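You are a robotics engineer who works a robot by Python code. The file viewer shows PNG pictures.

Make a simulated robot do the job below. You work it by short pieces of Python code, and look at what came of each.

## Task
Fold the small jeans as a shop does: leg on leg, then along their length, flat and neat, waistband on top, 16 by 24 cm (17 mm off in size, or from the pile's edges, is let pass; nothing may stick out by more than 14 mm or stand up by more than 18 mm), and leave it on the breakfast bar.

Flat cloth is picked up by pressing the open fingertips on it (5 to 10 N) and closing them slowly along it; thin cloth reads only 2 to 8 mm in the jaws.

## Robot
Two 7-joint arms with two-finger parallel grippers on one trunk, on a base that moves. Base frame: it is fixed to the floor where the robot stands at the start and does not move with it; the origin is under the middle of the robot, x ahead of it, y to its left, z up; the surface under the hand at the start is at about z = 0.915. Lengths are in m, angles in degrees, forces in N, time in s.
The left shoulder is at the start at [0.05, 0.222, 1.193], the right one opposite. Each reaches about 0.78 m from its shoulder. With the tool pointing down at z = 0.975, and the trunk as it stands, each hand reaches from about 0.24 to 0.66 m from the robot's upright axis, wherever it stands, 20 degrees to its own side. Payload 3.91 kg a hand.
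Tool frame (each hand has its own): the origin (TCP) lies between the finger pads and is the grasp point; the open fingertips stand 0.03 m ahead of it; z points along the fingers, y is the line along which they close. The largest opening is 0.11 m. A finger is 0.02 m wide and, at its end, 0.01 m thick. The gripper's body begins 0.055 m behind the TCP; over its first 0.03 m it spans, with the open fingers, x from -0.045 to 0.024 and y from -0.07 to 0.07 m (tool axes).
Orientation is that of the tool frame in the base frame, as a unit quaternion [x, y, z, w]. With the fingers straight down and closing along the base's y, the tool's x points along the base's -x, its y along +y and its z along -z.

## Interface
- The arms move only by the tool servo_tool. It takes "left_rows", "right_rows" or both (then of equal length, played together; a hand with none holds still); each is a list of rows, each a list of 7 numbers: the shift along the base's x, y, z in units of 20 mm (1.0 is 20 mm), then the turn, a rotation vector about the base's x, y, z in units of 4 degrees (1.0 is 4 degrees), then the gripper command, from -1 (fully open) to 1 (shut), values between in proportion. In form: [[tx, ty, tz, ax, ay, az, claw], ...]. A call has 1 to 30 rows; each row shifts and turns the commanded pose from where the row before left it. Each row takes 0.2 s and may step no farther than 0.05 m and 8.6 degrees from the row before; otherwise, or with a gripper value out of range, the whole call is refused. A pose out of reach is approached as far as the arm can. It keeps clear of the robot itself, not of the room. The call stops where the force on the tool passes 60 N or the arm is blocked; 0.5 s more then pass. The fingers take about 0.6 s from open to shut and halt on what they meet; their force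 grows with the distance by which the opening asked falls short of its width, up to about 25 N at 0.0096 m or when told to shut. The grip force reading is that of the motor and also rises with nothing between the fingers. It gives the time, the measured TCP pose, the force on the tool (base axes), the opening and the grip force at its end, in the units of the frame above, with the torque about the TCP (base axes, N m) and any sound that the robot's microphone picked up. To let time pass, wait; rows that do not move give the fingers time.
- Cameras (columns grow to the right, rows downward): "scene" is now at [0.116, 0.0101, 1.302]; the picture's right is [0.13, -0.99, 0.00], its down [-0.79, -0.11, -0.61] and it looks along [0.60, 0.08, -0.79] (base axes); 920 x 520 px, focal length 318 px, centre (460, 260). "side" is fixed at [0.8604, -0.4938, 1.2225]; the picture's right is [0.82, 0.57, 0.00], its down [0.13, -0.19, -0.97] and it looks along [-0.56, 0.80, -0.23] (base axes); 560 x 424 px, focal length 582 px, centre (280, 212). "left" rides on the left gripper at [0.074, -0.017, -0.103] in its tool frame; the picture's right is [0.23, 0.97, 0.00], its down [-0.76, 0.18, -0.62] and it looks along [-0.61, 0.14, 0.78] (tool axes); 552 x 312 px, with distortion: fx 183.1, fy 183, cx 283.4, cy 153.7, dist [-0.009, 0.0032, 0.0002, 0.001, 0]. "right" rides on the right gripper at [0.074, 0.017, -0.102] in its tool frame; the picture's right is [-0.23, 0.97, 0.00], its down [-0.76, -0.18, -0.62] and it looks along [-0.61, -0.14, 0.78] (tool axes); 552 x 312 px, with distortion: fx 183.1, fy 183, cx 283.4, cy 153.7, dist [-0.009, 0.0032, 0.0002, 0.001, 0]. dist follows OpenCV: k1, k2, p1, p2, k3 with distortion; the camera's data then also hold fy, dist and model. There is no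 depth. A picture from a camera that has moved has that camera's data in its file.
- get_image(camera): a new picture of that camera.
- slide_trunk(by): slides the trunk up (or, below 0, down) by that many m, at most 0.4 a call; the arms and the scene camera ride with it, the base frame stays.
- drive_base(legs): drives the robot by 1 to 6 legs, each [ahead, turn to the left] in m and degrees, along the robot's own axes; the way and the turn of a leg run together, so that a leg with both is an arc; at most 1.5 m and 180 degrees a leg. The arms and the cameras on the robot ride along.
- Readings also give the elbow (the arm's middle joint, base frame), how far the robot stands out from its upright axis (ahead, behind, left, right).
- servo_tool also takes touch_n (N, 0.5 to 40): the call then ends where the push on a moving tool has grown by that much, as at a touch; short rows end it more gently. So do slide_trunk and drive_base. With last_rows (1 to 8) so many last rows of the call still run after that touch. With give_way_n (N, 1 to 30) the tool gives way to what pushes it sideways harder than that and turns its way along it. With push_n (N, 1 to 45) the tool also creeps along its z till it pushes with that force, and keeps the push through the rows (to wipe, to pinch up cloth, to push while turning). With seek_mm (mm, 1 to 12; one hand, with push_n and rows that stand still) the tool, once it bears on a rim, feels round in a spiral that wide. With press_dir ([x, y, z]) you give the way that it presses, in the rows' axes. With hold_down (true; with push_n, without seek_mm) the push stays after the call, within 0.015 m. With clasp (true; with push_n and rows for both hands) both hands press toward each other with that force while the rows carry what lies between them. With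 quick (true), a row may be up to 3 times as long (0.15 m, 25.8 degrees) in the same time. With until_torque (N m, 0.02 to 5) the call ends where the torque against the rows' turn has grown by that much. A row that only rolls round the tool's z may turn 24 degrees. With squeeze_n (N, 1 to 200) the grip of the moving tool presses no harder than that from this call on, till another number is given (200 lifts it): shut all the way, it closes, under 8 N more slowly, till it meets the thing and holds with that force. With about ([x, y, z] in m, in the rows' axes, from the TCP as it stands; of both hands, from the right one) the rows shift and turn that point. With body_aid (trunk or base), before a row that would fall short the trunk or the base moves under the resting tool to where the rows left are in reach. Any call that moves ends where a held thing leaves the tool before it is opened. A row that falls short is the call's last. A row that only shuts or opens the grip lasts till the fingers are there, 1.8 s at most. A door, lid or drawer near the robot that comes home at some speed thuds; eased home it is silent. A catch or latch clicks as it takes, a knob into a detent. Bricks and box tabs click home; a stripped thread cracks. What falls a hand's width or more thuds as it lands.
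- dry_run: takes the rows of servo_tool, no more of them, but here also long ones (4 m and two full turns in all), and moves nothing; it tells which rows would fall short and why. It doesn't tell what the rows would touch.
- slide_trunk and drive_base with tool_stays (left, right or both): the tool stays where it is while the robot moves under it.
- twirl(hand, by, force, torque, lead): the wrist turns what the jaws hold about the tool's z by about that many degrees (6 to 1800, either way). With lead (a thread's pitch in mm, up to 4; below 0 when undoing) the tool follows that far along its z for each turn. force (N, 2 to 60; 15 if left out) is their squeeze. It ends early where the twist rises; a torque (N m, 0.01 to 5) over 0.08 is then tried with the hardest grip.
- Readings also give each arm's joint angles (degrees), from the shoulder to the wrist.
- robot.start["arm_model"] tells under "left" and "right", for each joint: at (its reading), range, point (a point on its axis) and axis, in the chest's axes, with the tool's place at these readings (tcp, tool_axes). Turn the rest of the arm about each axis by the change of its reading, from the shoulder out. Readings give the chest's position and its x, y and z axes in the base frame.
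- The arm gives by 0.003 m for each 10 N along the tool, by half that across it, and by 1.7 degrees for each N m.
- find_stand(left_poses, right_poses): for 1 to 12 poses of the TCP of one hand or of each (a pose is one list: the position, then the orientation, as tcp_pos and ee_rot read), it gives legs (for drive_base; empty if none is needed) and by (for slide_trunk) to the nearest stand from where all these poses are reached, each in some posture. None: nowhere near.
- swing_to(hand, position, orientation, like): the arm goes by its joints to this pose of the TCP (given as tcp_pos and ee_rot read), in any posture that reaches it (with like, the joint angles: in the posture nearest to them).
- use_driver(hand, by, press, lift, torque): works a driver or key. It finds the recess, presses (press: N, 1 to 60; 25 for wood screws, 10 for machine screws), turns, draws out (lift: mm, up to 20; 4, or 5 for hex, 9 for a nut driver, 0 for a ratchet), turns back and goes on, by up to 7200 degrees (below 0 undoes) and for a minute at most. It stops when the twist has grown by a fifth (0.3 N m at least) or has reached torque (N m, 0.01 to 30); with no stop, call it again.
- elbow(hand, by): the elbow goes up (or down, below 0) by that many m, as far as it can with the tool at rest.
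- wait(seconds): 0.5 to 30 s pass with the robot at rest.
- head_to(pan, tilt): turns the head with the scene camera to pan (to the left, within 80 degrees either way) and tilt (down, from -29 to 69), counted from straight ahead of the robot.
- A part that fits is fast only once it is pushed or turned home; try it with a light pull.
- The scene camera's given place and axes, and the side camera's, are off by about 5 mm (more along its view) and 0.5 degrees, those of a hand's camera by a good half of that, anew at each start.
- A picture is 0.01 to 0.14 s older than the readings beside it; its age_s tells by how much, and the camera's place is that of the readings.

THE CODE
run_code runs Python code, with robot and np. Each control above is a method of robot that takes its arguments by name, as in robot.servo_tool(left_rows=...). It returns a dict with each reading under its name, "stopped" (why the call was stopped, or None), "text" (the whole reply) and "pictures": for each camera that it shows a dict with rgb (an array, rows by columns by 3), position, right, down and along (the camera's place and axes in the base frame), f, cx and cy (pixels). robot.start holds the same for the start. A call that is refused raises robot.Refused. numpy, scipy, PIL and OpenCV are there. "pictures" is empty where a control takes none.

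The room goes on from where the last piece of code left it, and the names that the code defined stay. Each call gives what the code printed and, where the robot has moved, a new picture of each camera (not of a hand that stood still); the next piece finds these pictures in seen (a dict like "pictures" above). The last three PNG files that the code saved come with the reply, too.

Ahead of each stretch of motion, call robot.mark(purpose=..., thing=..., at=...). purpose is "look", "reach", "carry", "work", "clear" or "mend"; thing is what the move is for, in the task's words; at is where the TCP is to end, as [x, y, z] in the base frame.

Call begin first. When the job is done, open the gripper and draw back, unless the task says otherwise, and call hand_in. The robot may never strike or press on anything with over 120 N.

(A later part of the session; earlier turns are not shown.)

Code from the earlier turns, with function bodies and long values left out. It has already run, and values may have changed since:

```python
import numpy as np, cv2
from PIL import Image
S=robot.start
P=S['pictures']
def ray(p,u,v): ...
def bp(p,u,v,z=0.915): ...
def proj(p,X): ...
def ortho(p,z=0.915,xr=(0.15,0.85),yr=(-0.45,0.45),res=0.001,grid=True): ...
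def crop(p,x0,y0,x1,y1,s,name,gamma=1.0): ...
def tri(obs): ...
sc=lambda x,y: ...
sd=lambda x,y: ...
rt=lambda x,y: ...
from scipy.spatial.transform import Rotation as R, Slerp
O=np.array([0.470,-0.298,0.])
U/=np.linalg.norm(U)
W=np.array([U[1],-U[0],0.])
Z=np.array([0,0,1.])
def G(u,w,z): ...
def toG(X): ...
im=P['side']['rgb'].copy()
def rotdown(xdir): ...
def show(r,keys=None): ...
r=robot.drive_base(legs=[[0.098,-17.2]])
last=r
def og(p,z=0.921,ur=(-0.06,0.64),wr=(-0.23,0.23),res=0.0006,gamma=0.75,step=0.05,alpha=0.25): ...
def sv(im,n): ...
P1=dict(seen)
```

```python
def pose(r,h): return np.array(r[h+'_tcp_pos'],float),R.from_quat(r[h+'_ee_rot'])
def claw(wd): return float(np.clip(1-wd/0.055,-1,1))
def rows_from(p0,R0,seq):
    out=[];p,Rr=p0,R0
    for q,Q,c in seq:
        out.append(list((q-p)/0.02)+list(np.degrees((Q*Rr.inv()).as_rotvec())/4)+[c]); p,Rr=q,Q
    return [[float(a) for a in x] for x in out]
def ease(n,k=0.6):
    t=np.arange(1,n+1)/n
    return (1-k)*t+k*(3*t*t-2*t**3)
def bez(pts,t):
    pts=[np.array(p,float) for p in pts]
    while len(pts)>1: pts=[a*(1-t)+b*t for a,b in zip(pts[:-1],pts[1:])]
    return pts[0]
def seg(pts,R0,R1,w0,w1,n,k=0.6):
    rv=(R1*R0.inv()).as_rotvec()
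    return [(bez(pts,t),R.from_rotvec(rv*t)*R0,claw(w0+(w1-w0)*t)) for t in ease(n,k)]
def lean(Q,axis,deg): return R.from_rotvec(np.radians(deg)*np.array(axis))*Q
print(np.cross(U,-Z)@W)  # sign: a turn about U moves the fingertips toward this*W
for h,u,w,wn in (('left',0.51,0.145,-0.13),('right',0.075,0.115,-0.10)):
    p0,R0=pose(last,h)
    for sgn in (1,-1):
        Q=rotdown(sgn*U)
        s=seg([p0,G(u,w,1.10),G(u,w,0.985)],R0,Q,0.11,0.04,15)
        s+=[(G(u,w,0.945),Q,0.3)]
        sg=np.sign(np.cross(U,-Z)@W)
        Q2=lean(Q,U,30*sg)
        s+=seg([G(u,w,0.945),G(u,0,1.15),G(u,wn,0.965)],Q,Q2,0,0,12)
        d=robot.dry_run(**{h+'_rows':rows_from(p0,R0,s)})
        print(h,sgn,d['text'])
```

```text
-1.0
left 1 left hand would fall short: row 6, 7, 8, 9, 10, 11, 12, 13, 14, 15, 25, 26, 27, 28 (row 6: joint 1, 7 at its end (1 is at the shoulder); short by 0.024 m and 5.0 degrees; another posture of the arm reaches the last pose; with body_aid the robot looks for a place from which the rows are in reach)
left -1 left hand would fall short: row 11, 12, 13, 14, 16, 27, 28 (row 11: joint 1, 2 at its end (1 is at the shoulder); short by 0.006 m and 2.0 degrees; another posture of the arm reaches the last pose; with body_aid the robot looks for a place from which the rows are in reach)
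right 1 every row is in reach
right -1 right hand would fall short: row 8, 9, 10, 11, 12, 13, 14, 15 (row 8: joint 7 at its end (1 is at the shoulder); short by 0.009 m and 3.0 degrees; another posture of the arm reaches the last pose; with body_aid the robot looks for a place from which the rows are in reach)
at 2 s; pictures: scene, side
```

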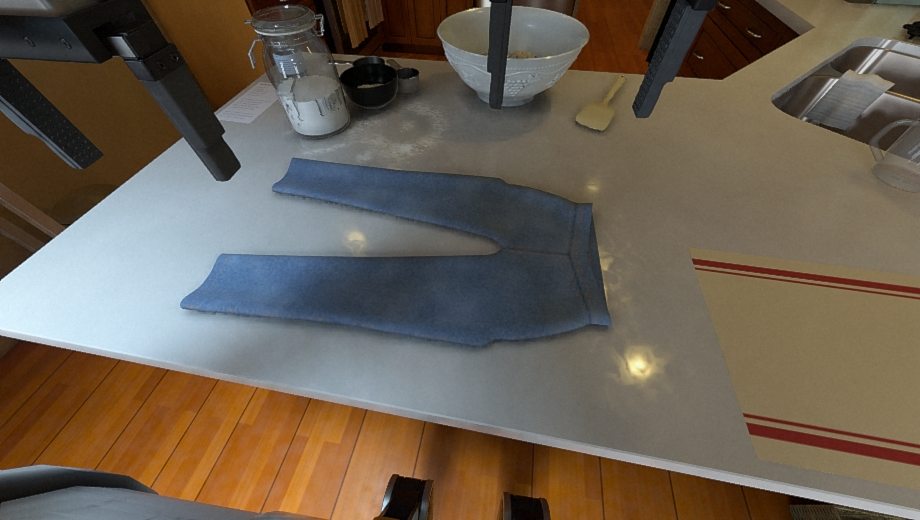

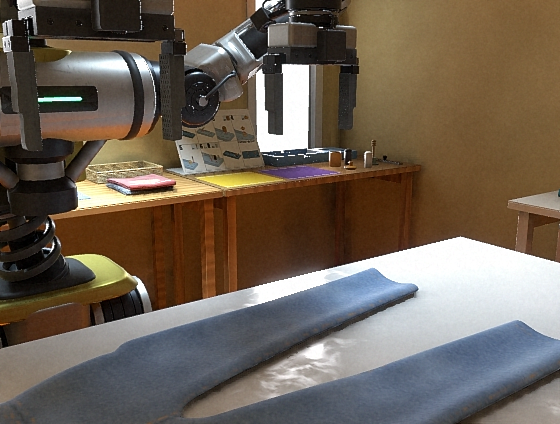

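```python
from scipy.optimize import least_squares
AM=S['arm_model']
def fk(h,q,r=None):
    r=r or last; m=AM[h]; Rm=np.eye(3); t=np.zeros(3); pts=[]
    for i in range(7):
        a=np.array(m['axis'][i]); p=np.array(m['point'][i]); pts.append(Rm@p+t)
        Ri=R.from_rotvec(a/np.linalg.norm(a)*np.radians(q[i]-m['at'][i])).as_matrix()
        t=t+Rm@(p-Ri@p); Rm=Rm@Ri
    C=np.array(r['chest axes']).T; c=np.array(r['chest position'])
    return C@(Rm@np.array(m['tcp'])+t)+c, R.from_matrix(C@Rm@np.array(m['tool_axes']).T), [C@p+c for p in pts]
for h in('left','right'):
    p,Q,pts=fk(h,last[h+'_joint angles']); print(p,Q.as_quat(),pts[3])
def ik(h,p,Q,q0,wt=0.0003,r=None):
    lo,hi=np.array(AM[h]['range']).T
    def f(q):
        a,B,_=fk(h,q,r); return np.r_[(a-p)*10,(B*Q.inv()).as_rotvec()*2,wt*(q-q0)]
    s=least_squares(f,np.clip(q0,lo+1,hi-1),bounds=(lo,hi))
    a,B,pts=fk(h,s.x,r); return s.x,np.linalg.norm(a-p),pts
rng=np.random.default_rng(0)
for sgn in(1,-1):
    Q=rotdown(sgn*U); print('sgn',sgn)
    for q0 in ([100,20,90,60,60,90,0],[100,20,90,60,-60,90,0],[90,30,-90,50,60,90,0],[110,30,130,50,30,90,0],[70,30,50,50,-130,-90,0],[70,30,50,50,130,90,0],[60,40,60,50,-130,90,0],[-50,130,60,60,-50,90,0]):
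        q,e,pts=ik('left',G(0.51,0.145,1.03),Q,np.array(q0,float),wt=0.0001); print(q.round(0),round(e,4),pts[3].round(3))
```

```text
[0.45780325 0.15931619 1.17967941] [ 1.47493719e-01  9.89062474e-01 -9.34122306e-04 -3.90800047e-04] [0.31639044 0.41067843 1.35179281]
[ 0.46388546 -0.17427991  1.19495899] [ 0.146055    0.98927355  0.00183429 -0.0015527 ] [ 0.28703971 -0.39753352  1.33583079]
sgn 1
[ 98.  -9. 103.  46.  76.  87.  54.] 0.0 [0.481 0.072 1.229]
[112.   1. 147.  46.  31.  73.  65.] 0.0 [0.481 0.117 1.289]
[ 112.   27. -147.   46.  -42.   75.   92.] 0.0 [0.489 0.226 1.279]
[109.  -3. 134.  46.  46.  76.  60.] 0.0 [0.48  0.099 1.275]
[  89.   -9.   80.   46.  -83.  -96. -126.] 0.0 [0.482 0.07  1.191]
[ 79.  -5.  53.  46. 124. 107.  58.] 0.0 [0.486 0.089 1.148]
[  70.   19.  -12.   46. -161.  115.   84.] 0.0 [0.494 0.192 1.115]
[-66. 147.  41.  55. -52.  73.  98.] 0.0099 [0.481 0.258 1.283]
sgn -1
[ 103.   -7.  117.   46.   63.   82. -124.] 0.0 [0.48  0.081 1.252]
[ 112.    1.  147.   46.   31.   73. -115.] 0.0 [0.481 0.117 1.289]
[ 112.   27. -147.   46.  -42.   75.  -88.] 0.0 [0.489 0.226 1.279]
[ 112.    1.  147.   46.   31.   73. -115.] 0.0 [0.481 0.117 1.289]
[ 91.  -9.  84.  46. -86. -95.  53.] 0.0 [0.482 0.07  1.198]
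[  72.    4.   25.   46.  155.  114. -113.] 0.0 [0.49  0.128 1.118]
[  71.   21.  -17.   46. -155.  114.  -94.] 0.0 [0.495 0.201 1.118]
[-66. 147.  41.  55. -52.  73. -82.] 0.0099 [0.481 0.258 1.283]
at 2 s; pictures: none, as the robot has not moved
```

```python
QL=rotdown(-U); QR=rotdown(U)
pL=G(0.51,0.145,1.01)
qL,e,pts=ik('left',pL,QL,np.array([98,42,-100,48,-85,85,-85.]),wt=0.0001); print(qL.round(0),e,pts[3])
q0=np.array(last['left_joint angles'])
for t in np.linspace(0,1,11):
    a,B,pts=fk('left',q0+(qL-q0)*t); print(round(t,1),toG(a).round(3),B.as_matrix()[:,2].round(2),toG(pts[3]).round(2))
print('jar',toG(bp(P1['scene'],322,135)),toG(bp(P1['scene'],293,128)),toG(bp(P1['scene'],349,120)))
# posture along the fold
q=qL
for w,z,a in((0.145,0.945,0),(0.05,1.03,10),(-0.05,1.03,20),(-0.13,0.965,30),(-0.13,0.965,20)):
    q,e,pts=ik('left',G(0.51,w,z),lean(QL,U,-a),q,wt=0.0001);print(q.round(0),round(e,4),pts[3].round(2))
```

```text
[  95.   35. -100.   46.  -82.   88.  -80.] 2.172818568002522e-07 [0.49425639 0.25985606 1.20992892]
0.0 [ 0.433 -0.147  1.18 ] [-0. -0. -1.] [ 0.63 -0.36  1.35]
0.1 [ 0.486 -0.12   1.184] [ 0.03 -0.17 -0.98] [ 0.65 -0.38  1.31]
0.2 [ 0.535 -0.098  1.169] [ 0.06 -0.32 -0.95] [ 0.67 -0.39  1.27]
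0.3 [ 0.571 -0.077  1.136] [ 0.06 -0.44 -0.9 ] [ 0.68 -0.39  1.22]
0.4 [ 0.586 -0.051  1.092] [ 0.03 -0.53 -0.85] [ 0.68 -0.37  1.18]
0.5 [ 0.58  -0.021  1.046] [-0.02 -0.57 -0.82] [ 0.67 -0.33  1.15]
0.6 [0.559 0.011 1.006] [-0.08 -0.56 -0.82] [ 0.66 -0.29  1.13]
0.7 [0.532 0.044 0.977] [-0.14 -0.5  -0.85] [ 0.64 -0.25  1.13]
0.8 [0.511 0.076 0.965] [-0.16 -0.38 -0.91] [ 0.61 -0.21  1.14]
0.9 [0.502 0.11  0.973] [-0.11 -0.21 -0.97] [ 0.58 -0.17  1.17]
1.0 [0.51  0.145 1.01 ] [ 0. -0. -1.] [ 0.54 -0.14  1.21]
jar [0.55741461 0.26532004 0.915     ] [0.63304173 0.28331888 0.915     ] [0.52054689 0.33329374 0.915     ]
[  88.   35. -101.   44.  -83.   81.  -81.] 0.0 [0.5  0.25 1.18]
[ 98.  62. -97.  93. -91.  82. -59.] 0.0 [0.43 0.38 1.21]
[  99.   85.  -96.  125. -101.   77.  -49.] 0.0 [0.34 0.45 1.2 ]
[  92.  105. -109.  144. -126.   58.  -43.] 0.0 [0.23 0.48 1.18]
[  94.  100. -106.  139. -114.   67.  -46.] 0.0 [0.26 0.48 1.18]
at 2 s; pictures: none, as the robot has not moved
```

```python
pL=G(0.51,0.11,1.09)
qL,e,pts=ik('left',pL,QL,np.array([108,42,-100,60,-75,90,-78.]),wt=0.0001); print(qL.round(0),e,pts[3])
zs=[fk('left',q0+(qL-q0)*t)[0][2] for t in np.linspace(0,1,21)]; print(min(zs))
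assert min(zs)>1.02
robot.mark(purpose="reach",thing="small jeans",at=list(G(0.51,0.145,0.985)))
r=robot.swing_to(hand='left',position=list(pL),orientation=list(QL.as_quat()),like=list(qL)); last=r
print(r['stopped'],r['left_joint angles'],toG(r['left_tcp_pos']))
def plan1():
    pl,Rl=pose(last,'left'); pr,Rr=pose(last,'right')
    sl=seg([pl,G(0.51,0.145,1.05),G(0.51,0.145,0.98)],Rl,QL,0.11,0.04,13,0.4)
    sr=seg([pr,G(0.075,0.115,1.10),G(0.075,0.115,0.98)],Rr,QR,0.11,0.04,13,0.4)
    return rows_from(pl,Rl,sl),rows_from(pr,Rr,sr)
lr,rr=plan1()
print(np.linalg.norm(np.array(rr)[:,3:6],axis=1).max()*4)
d=robot.dry_run(left_rows=lr,right_rows=rr); print(d['text'])
if 'short' not in d['text']:
    r=robot.servo_tool(left_rows=lr,right_rows=rr); last=r; show(r)
```

```text
[ 107.   42. -104.   60.  -78.   94.  -74.] 8.465547222465715e-08 [0.47495657 0.29700531 1.25582896]
1.0376960268158546
None [105.3, 42.9, -100.7, 60.1, -80.3, 95.3, -73.6] [0.5102608  0.11006996 1.0903    ]
8.338784485767212
every row is in reach
stopped : None
clock : 9.3
left_tcp_pos : [0.7598, 0.1458, 0.9795]
left_ee_rot : [-0.591, 0.807, 0.001, -0.002]
left_wrist_force : [0.3, 0.8, -0.1]
left_ft_torque : [-0.17, 0.08, 0.07]
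left_width : 0.04
left_gripper_force : 0.1
left_joint angles : [91.8, 35.1, -101.1, 45.5, -81.7, 84.0, -80.8]
left_elbow : [0.4959, 0.2581, 1.198]
right_tcp_pos : [0.6023, -0.2605, 0.9796]
right_ee_rot : [0.804, 0.594, 0.0, -0.002]
right_wrist_force : [1.0, -2.1, 0.6]
right_ft_torque : [0.17, 0.26, 0.11]
right_width : 0.04
right_gripper_force : 0.0
right_joint angles : [98.3, 12.8, -111.8, 60.4, -72.5, 77.0, -45.8]
right_elbow : [0.343, -0.373, 1.229]
left joints allow a turn about the tool's z of : [90.0, -250.0]
right joints allow a turn about the tool's z of : [230.0, -120.0]
trunk travel left (down, up) : [-0.435, 0.048]
robot x, y, heading : [0.094, -0.0142, -17.0]
stands out : [0.65, 0.29, 0.44, 0.34]
chest position : [0.0943, -0.0145, 1.1935]
head pan, tilt : [7.6, 52.6]
at 9 s; pictures: scene, right, left, side
```

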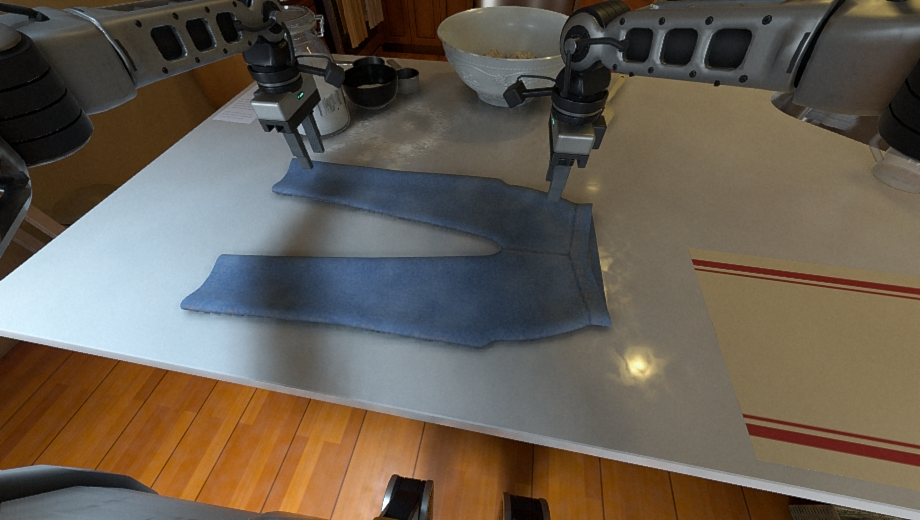

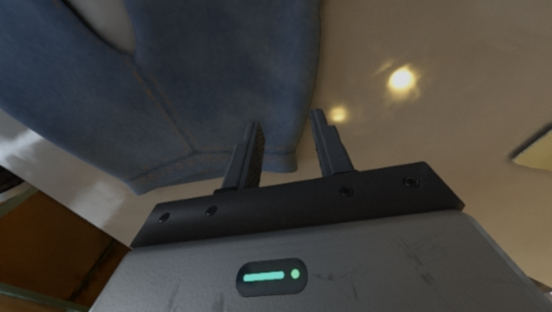

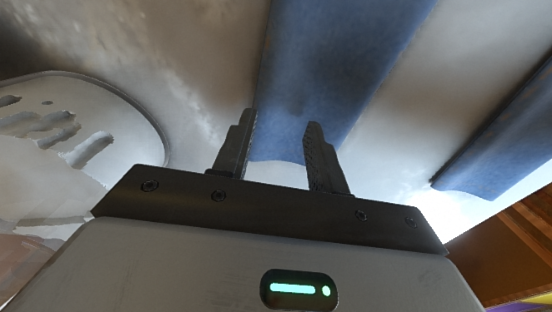

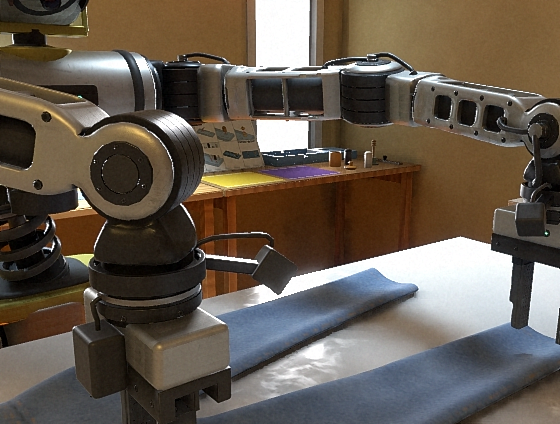

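```python
P2=dict(seen)
sv(og(P2['left'],z=0.922,ur=(0.40,0.62),wr=(0.04,0.22),res=0.0003,step=0.01,alpha=0.12),'a.png')
sv(og(P2['right'],z=0.922,ur=(-0.03,0.19),wr=(0.0,0.18),res=0.0003,step=0.01,alpha=0.12,gamma=0.55),'b.png')
```

```text
at 9 s; pictures: a.png, b.png
```

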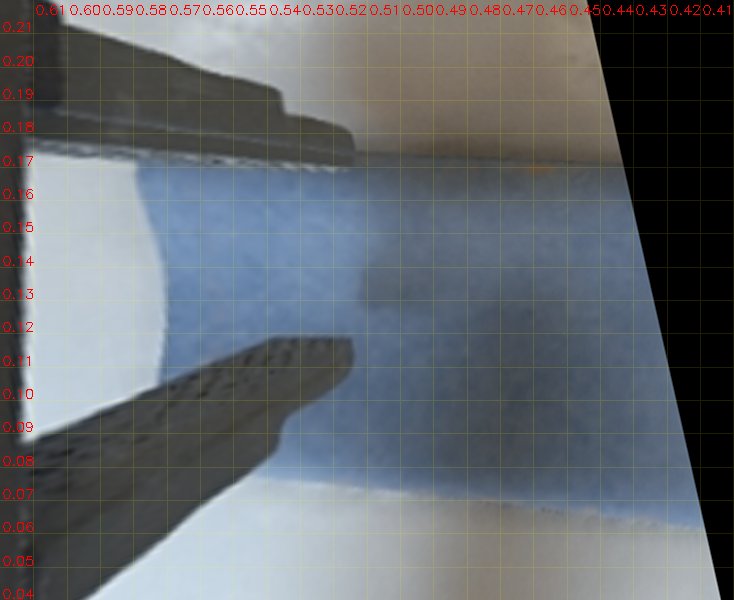

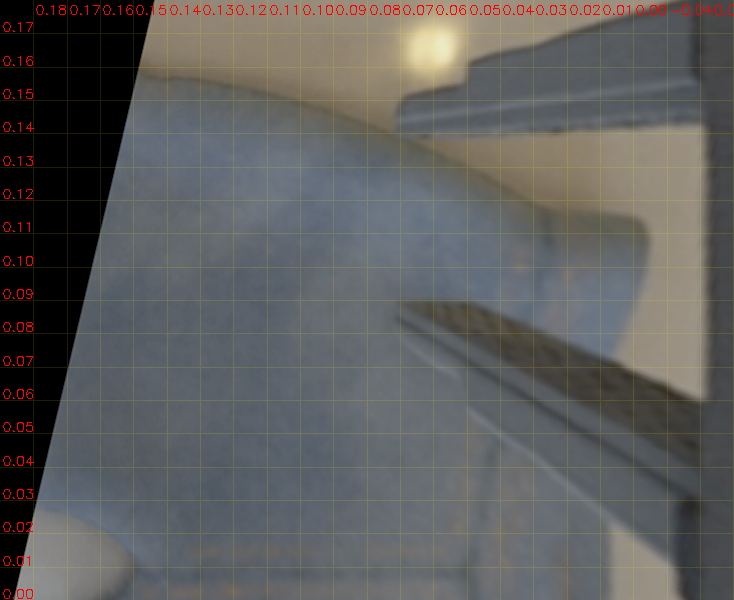

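```python
def go(sl=None,sr=None,dry=False,**kw):
    global last
    a={}
    if sl is not None: a['left_rows']=rows_from(*pose(last,'left'),sl)
    if sr is not None: a['right_rows']=rows_from(*pose(last,'right'),sr)
    if dry: return robot.dry_run(**a)['text']
    last=robot.servo_tool(**a,**kw); brief(); return last
def brief():
    r=last; print('t',r['clock'],'stopped',r['stopped'])
    for h in('left','right'):
        print(' ',h,toG(r[h+'_tcp_pos']).round(4),'F',r[h+'_wrist_force'],'wd',r[h+'_width'],'gf',r[h+'_gripper_force'])
def cur(h): return pose(last,h)
robot.mark(purpose="reach",thing="small jeans",at=list(G(0.51,0.147,0.947)))
go(seg([cur('left')[0],G(0.51,0.147,0.954)],cur('left')[1],QL,0.04,0.04,3),seg([cur('right')[0],G(0.075,0.117,0.954)],cur('right')[1],QR,0.04,0.04,3))
still=[[0,0,0,0,0,0,claw(0.04)]]*5
last=robot.servo_tool(left_rows=still,right_rows=still,push_n=7); brief(); print(last['text'])
```

```text
t 10.3 stopped None
  left [0.5096 0.1467 0.9537] F [1.8, 0.0, -0.4] wd 0.04 gf 0.1
  right [0.075  0.1166 0.9545] F [-0.9, -1.4, -0.2] wd 0.04 gf 0.0
t 11.4 stopped None
  left [0.5103 0.1468 0.9481] F [0.6, -1.1, 7.6] wd 0.04 gf 0.0
  right [0.0751 0.1164 0.947 ] F [0.3, -2.2, 5.8] wd 0.04 gf 0.1
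clock: 11.4
left_tcp_pos: [0.7613, 0.146, 0.9481]
left_ee_rot: [-0.594, 0.804, -0.003, 0.001]
left_wrist_force: [0.6, -1.1, 7.6]
left_mean force: [0.78, -1.04, 2.96]
left_ft_torque: [0.3, 0.17, -0.06]
left_width: 0.04
left_gripper_force: 0.0
left_joint angles: [88.2, 34.2, -101.0, 43.6, -82.2, 80.4, -81.2]
left_elbow: [0.497, 0.253, 1.182]
right_tcp_pos: [0.6034, -0.2607, 0.947]
right_ee_rot: [0.806, 0.592, 0.0, 0.002]
right_wrist_force: [0.3, -2.2, 5.8]
right_mean force: [0.2, -1.31, 1.94]
right_ft_torque: [0.35, 0.1, -0.1]
right_width: 0.04
right_gripper_force: 0.1
right_joint angles: [94.8, 11.9, -112.9, 58.8, -74.4, 73.9, -45.7]
right_elbow: [0.347, -0.369, 1.211]
left joints allow a turn about the tool's z of: [90.0, -250.0]
right joints allow a turn about the tool's z of: [220.0, -120.0]
trunk travel left (down, up): [-0.435, 0.048]
robot x, y, heading: [0.094, -0.0142, -17.0]
stands out: [0.65, 0.29, 0.44, 0.34]
chest position: [0.0933, -0.0145, 1.1937]
chest axes: [[0.9566, -0.2913, 0.0011], [0.2913, 0.9566, 0.0004], [-0.0012, -0.0001, 1.0]]
head pan, tilt: [7.6, 52.6]
at 11 s; pictures: scene, right, left, side
```

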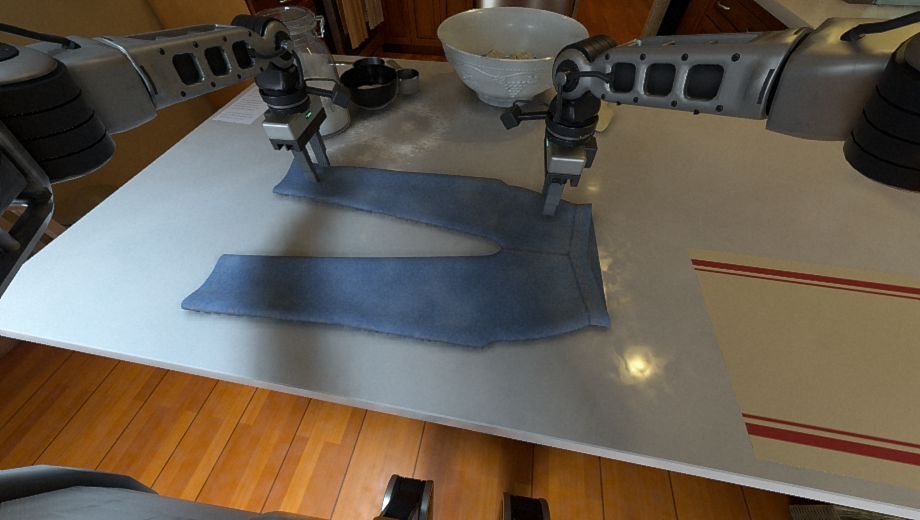

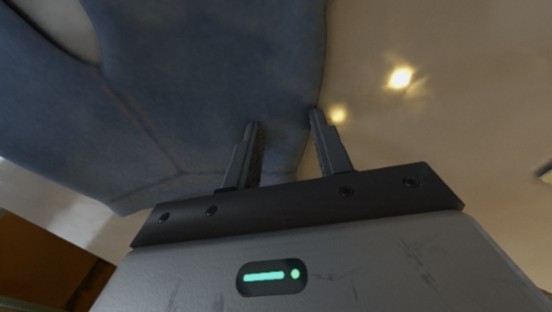

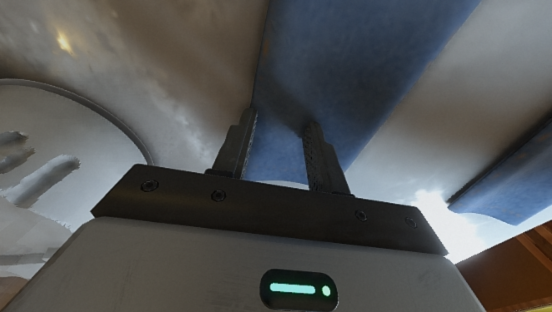

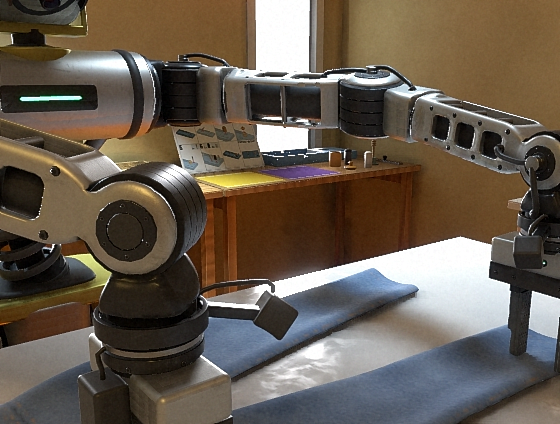

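```python
def pinch_rows(w0,dirv,step=0.004,wend=0.008,frac=0.5):
    rows=[];wd=w0
    while wd>wend+1e-6:
        wd-=step; rows.append([float(a) for a in np.array(dirv)*step*frac/0.02]+[0,0,0,claw(wd)])
    rows+=[[0,0,0,0,0,0,1.0]]*2
    return rows
robot.mark(purpose="work",thing="small jeans",at=list(G(0.51,0.131,0.947)))
pr_=pinch_rows(0.04,-W)
last=robot.servo_tool(left_rows=pr_,right_rows=pr_,push_n=7); brief()
def zoomhand(p,name,gamma=0.65,box=(150,30,430,200),s=4): crop(p,*box,s,name,gamma)
for h in('left','right'):
    zoomhand(robot.get_image(camera=h)['pictures'][h],h+'.png')
```

```text
t 13.8 stopped None
  left [0.509  0.1324 0.9484] F [1.2, -2.1, 6.7] wd 0.0067 gf 16.0
  right [0.0759 0.1021 0.9473] F [2.4, 1.8, 6.6] wd 0.008 gf 18.5
at 14 s; pictures: scene, right, left, side, left.png, right.png
```

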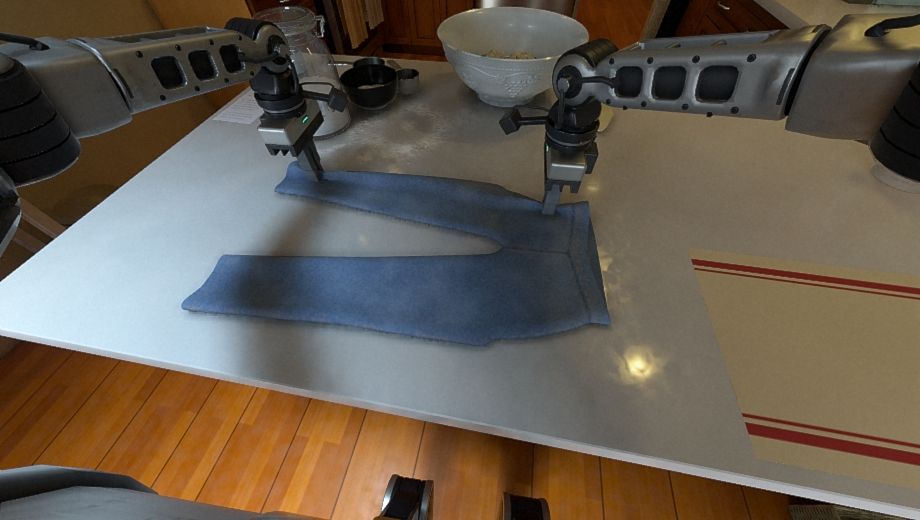

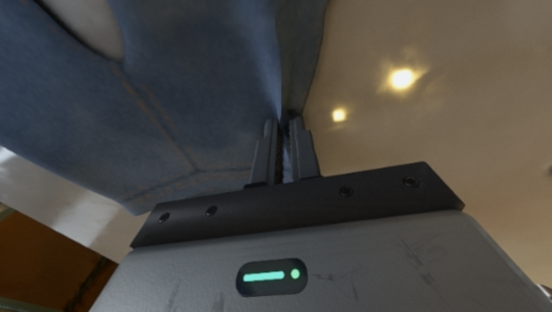

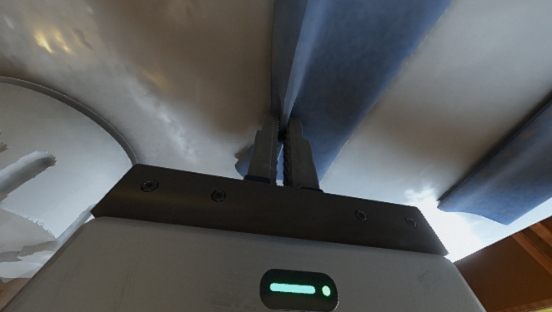

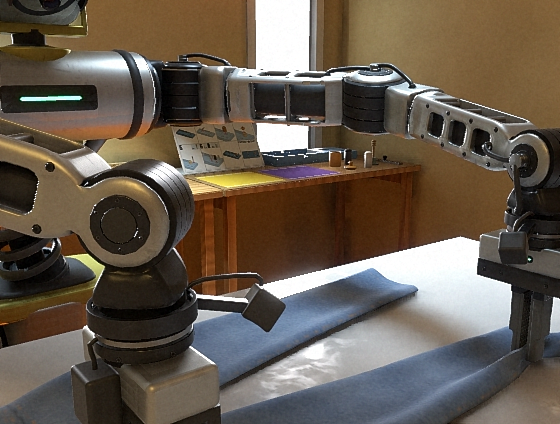

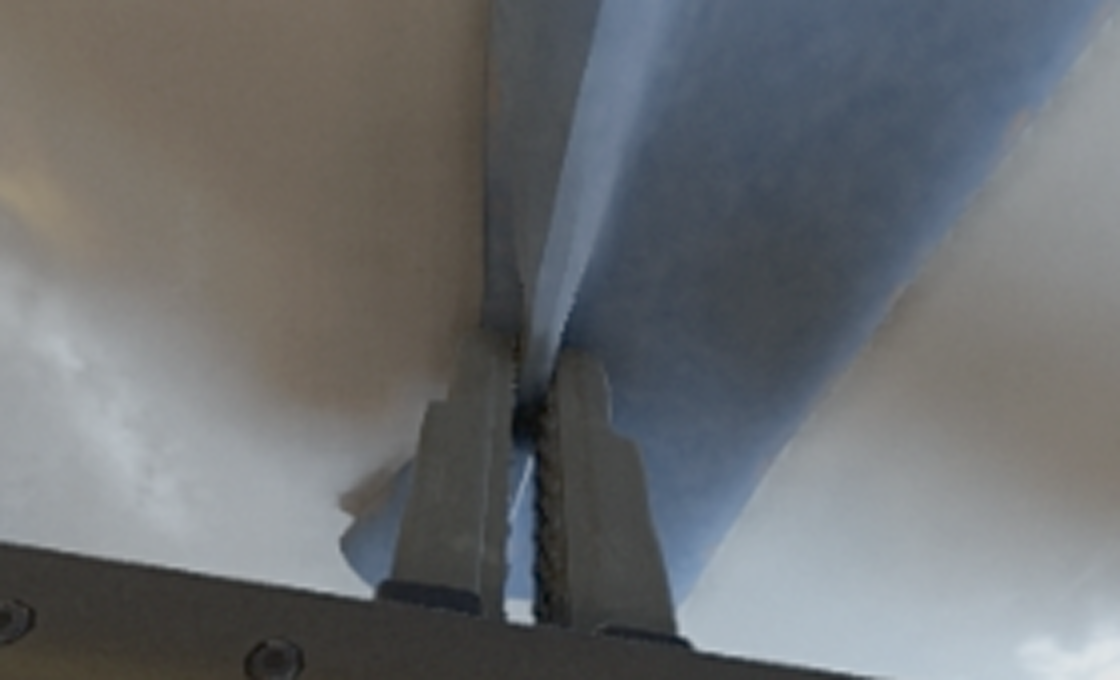

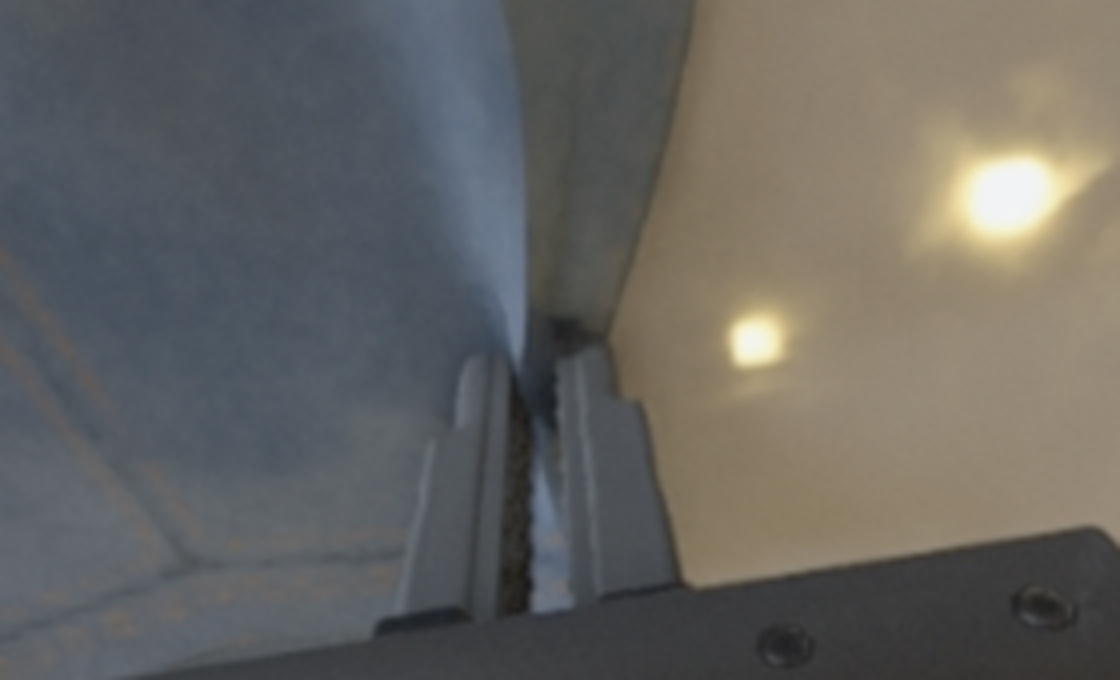

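```python
ZT=0.915; WC=0.003
def tcp_from_tip(tip,Q): return tip-0.03*Q.as_matrix()[:,2]
def arc1(th,h):
    a,b,u,Q0=(0.128,0.088,0.5095,QL) if h=='left' else (0.098,0.084,0.0755,QR)
    if th>90: a=a-0.006
    t=np.radians(th); Q=lean(Q0,U,-24*np.clip((th-20)/110,0,1))
    return (tcp_from_tip(G(u,WC+a*np.cos(t),ZT+0.003+b*np.sin(t)),Q),Q,1.0)
ths=125*ease(16,0.5)
full=list(ths)+[135,145,155,162,167]
print(go([arc1(t,'left') for t in full],[arc1(t,'right') for t in full],dry=True))
```

```text
every row is in reach
at 14 s; pictures: scene, side
```

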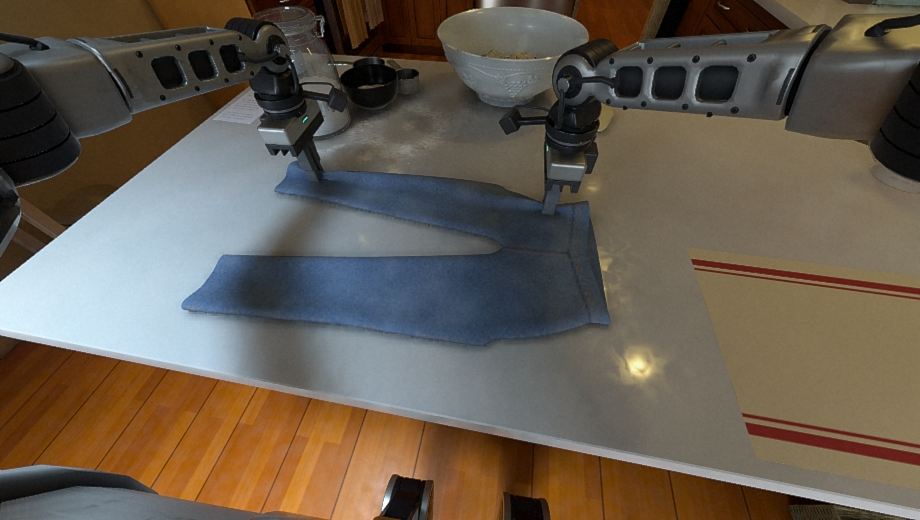

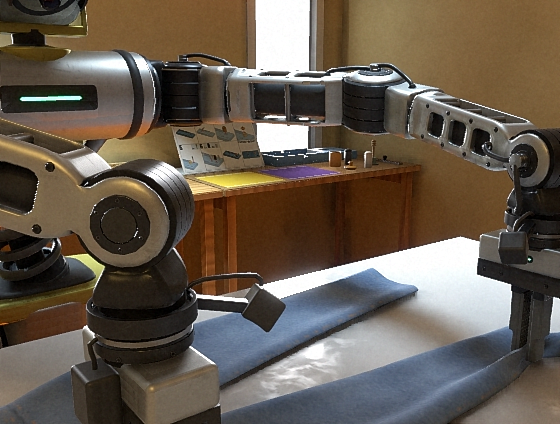

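```python
robot.mark(purpose="work",thing="small jeans",at=list(arc1(125,'left')[0]))
go([arc1(t,'left') for t in ths],[arc1(t,'right') for t in ths])
print(last['left_joint angles'],last['right_joint angles'])
```

```text
t 17.4 stopped None
  left [ 0.5101 -0.0798  1.0128] F [0.7, -2.8, -1.6] wd 0.0051 gf 25.1
  right [ 0.0752 -0.0627  1.0096] F [2.0, 0.6, 0.1] wd 0.0064 gf 14.1
[98.4, 91.8, -99.0, 132.3, -105.7, 73.1, -47.1] [115.9, 28.9, -117.3, 128.5, -104.3, 68.3, 11.8]
at 18 s; pictures: scene, right, left, side
```

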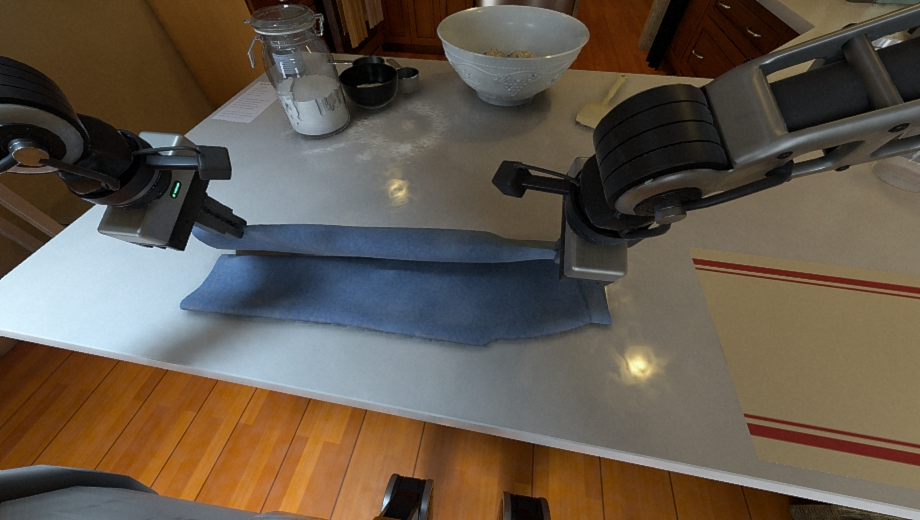

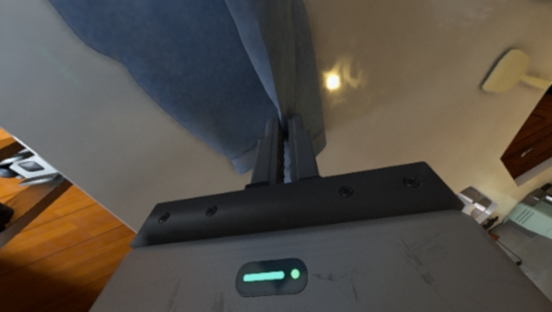

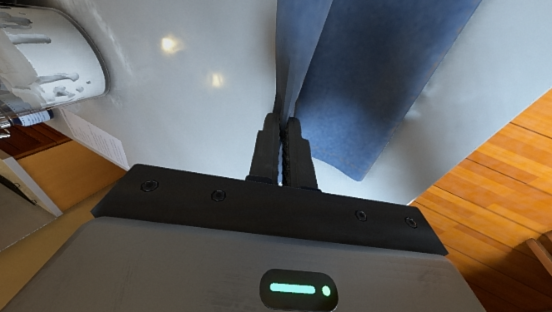

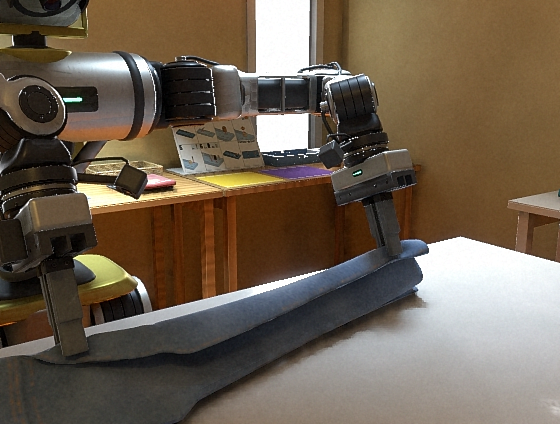

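```python
P3=dict(seen)
crop(P3['side'],0,200,460,424,3,'a.png',0.6)
crop(P3['scene'],160,190,640,360,2.8,'b.png',0.65)
crop(P3['left'],200,0,500,200,4,'c.png',0.65)
```

```text
at 18 s; pictures: a.png, b.png, c.png
```

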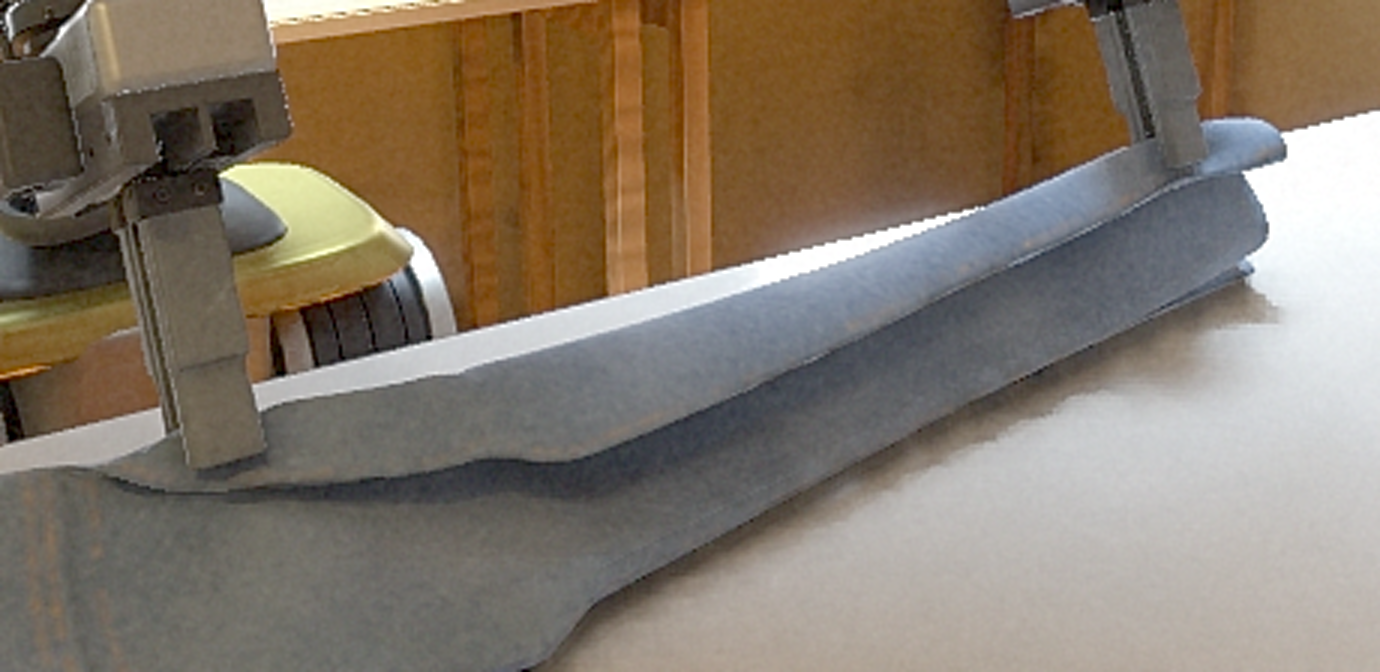

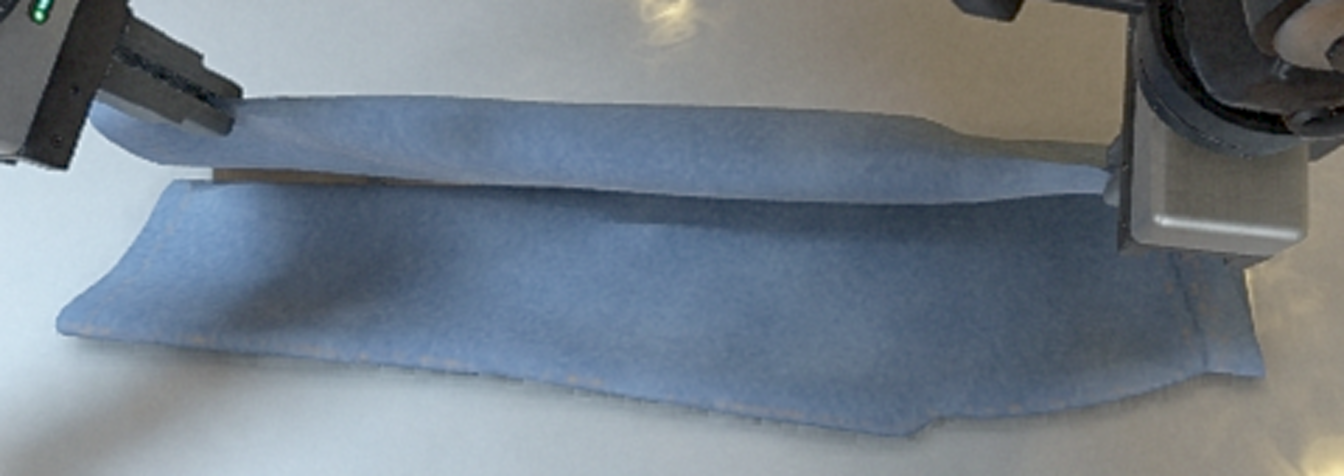

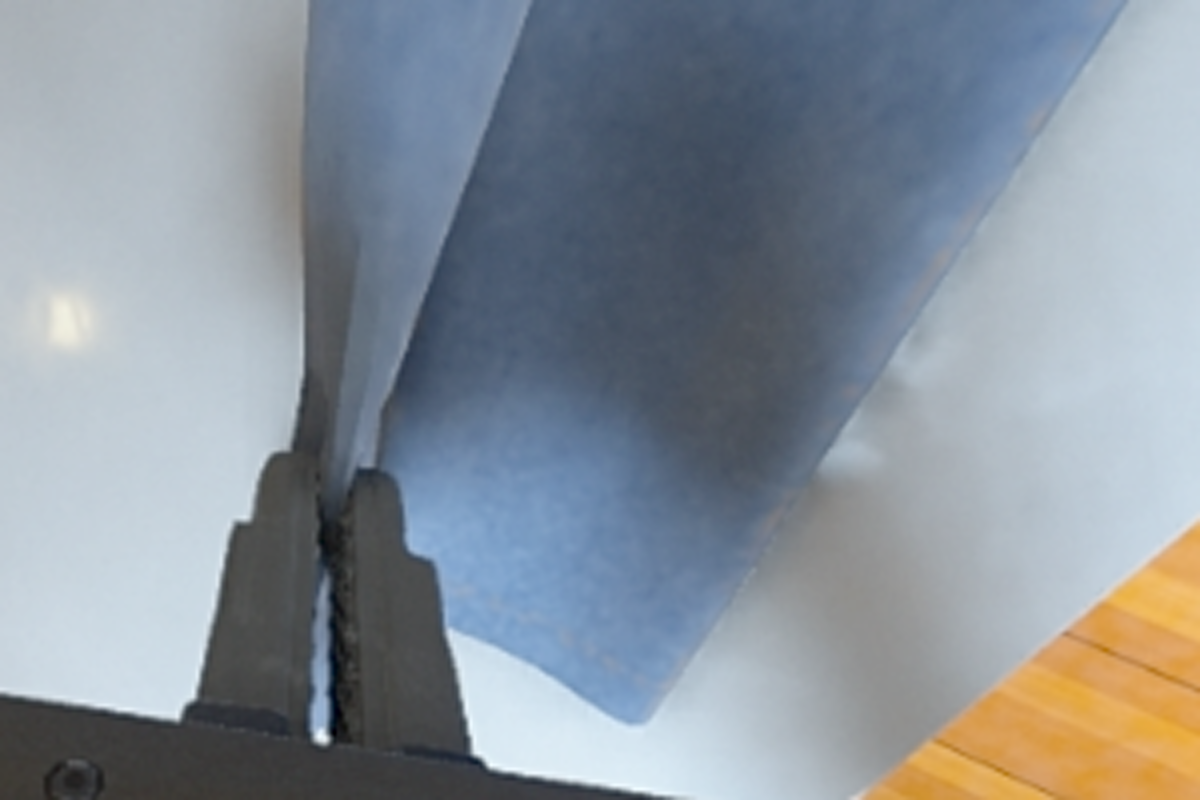

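```python
def arc1b(th,h,ln):
    a,b,u,Q0=(0.123,0.088,0.5095,QL) if h=='left' else (0.093,0.084,0.0755,QR)
    t=np.radians(th); Q=lean(Q0,U,-ln)
    return (tcp_from_tip(G(u,WC+a*np.cos(t),ZT+0.003+b*np.sin(t)),Q),Q,1.0)
e=ease(6,0.5)
for lnL,lnR in((38,38),(33,38),(28,38),(28,30),(24,24)):
    sl=[arc1b(125+38*t,'left',23+(lnL-23)*t) for t in e]; sr=[arc1b(125+38*t,'right',23+(lnR-23)*t) for t in e]
    tx=go(sl,sr,dry=True); print(lnL,lnR,tx)
    if 'short' not in tx: break
robot.mark(purpose="work",thing="small jeans",at=list(sl[-1][0]))
go(sl,sr)
```

```text
38 38 left hand would fall short: row 4, 5, 6 (row 4: joint 4 at its end (1 is at the shoulder); short by 0.005 m and 1.0 degrees; the last pose is in reach with the trunk moved by -0.2 m; with body_aid the robot looks for a place from which the rows are in reach)
33 38 left hand would fall short: row 5, 6 (row 5: joint 4 at its end (1 is at the shoulder); short by 0.005 m and 1.0 degrees; the last pose is in reach with the trunk moved by -0.15 m; with body_aid the robot looks for a place from which the rows are in reach)
28 38 every row is in reach
t 19.3 stopped None
  left [ 0.5094 -0.1291  0.9695] F [0.8, -0.7, -1.0] wd 0.0048 gf 25.1
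  right [ 0.0751 -0.1047  0.9667] F [-0.5, -0.3, 1.1] wd 0.0064 gf 14.5
at 19 s; pictures: scene, right, left, side
```

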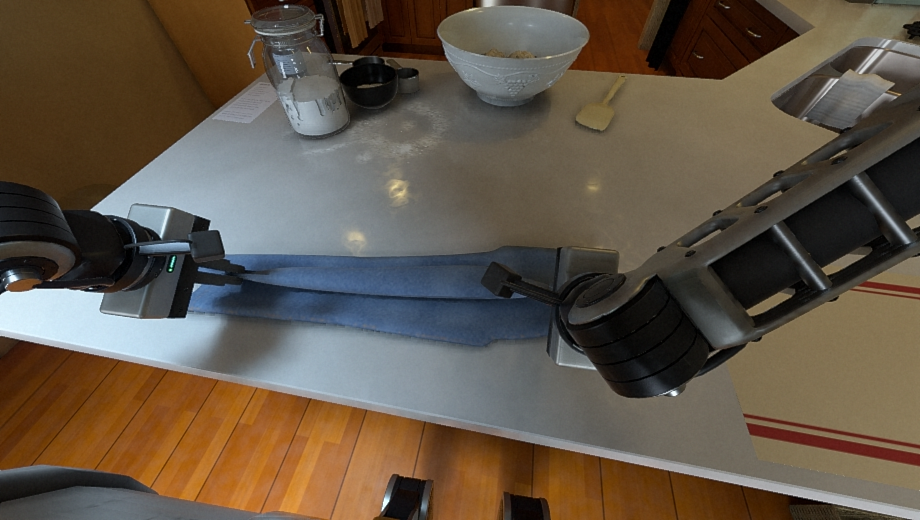

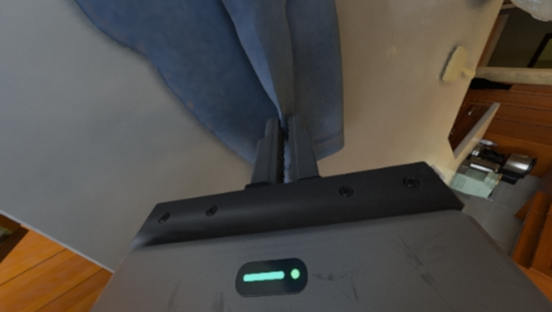

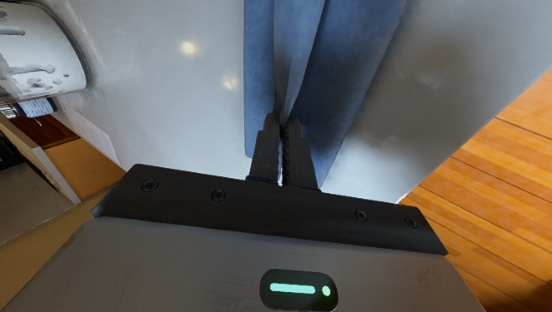

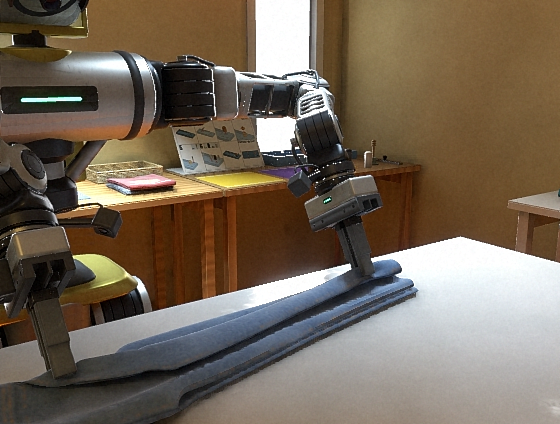

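```python
P4=dict(seen)
crop(P4['side'],0,220,460,424,3,'a.png',0.6)
sv(og(P4['scene'],z=0.925,wr=(-0.22,0.06),gamma=0.6),'b.png')
a=og(P4['left'],z=0.927,ur=(0.40,0.62),wr=(-0.2,0.02),res=0.0004,step=0.02,alpha=0.15,gamma=0.6)
b=og(P4['right'],z=0.927,ur=(-0.03,0.19),wr=(-0.2,0.02),res=0.0004,step=0.02,alpha=0.15,gamma=0.55)
sv(np.hstack([a[:550],b[:550]]),'c.png')
```

```text
at 19 s; pictures: a.png, b.png, c.png
```

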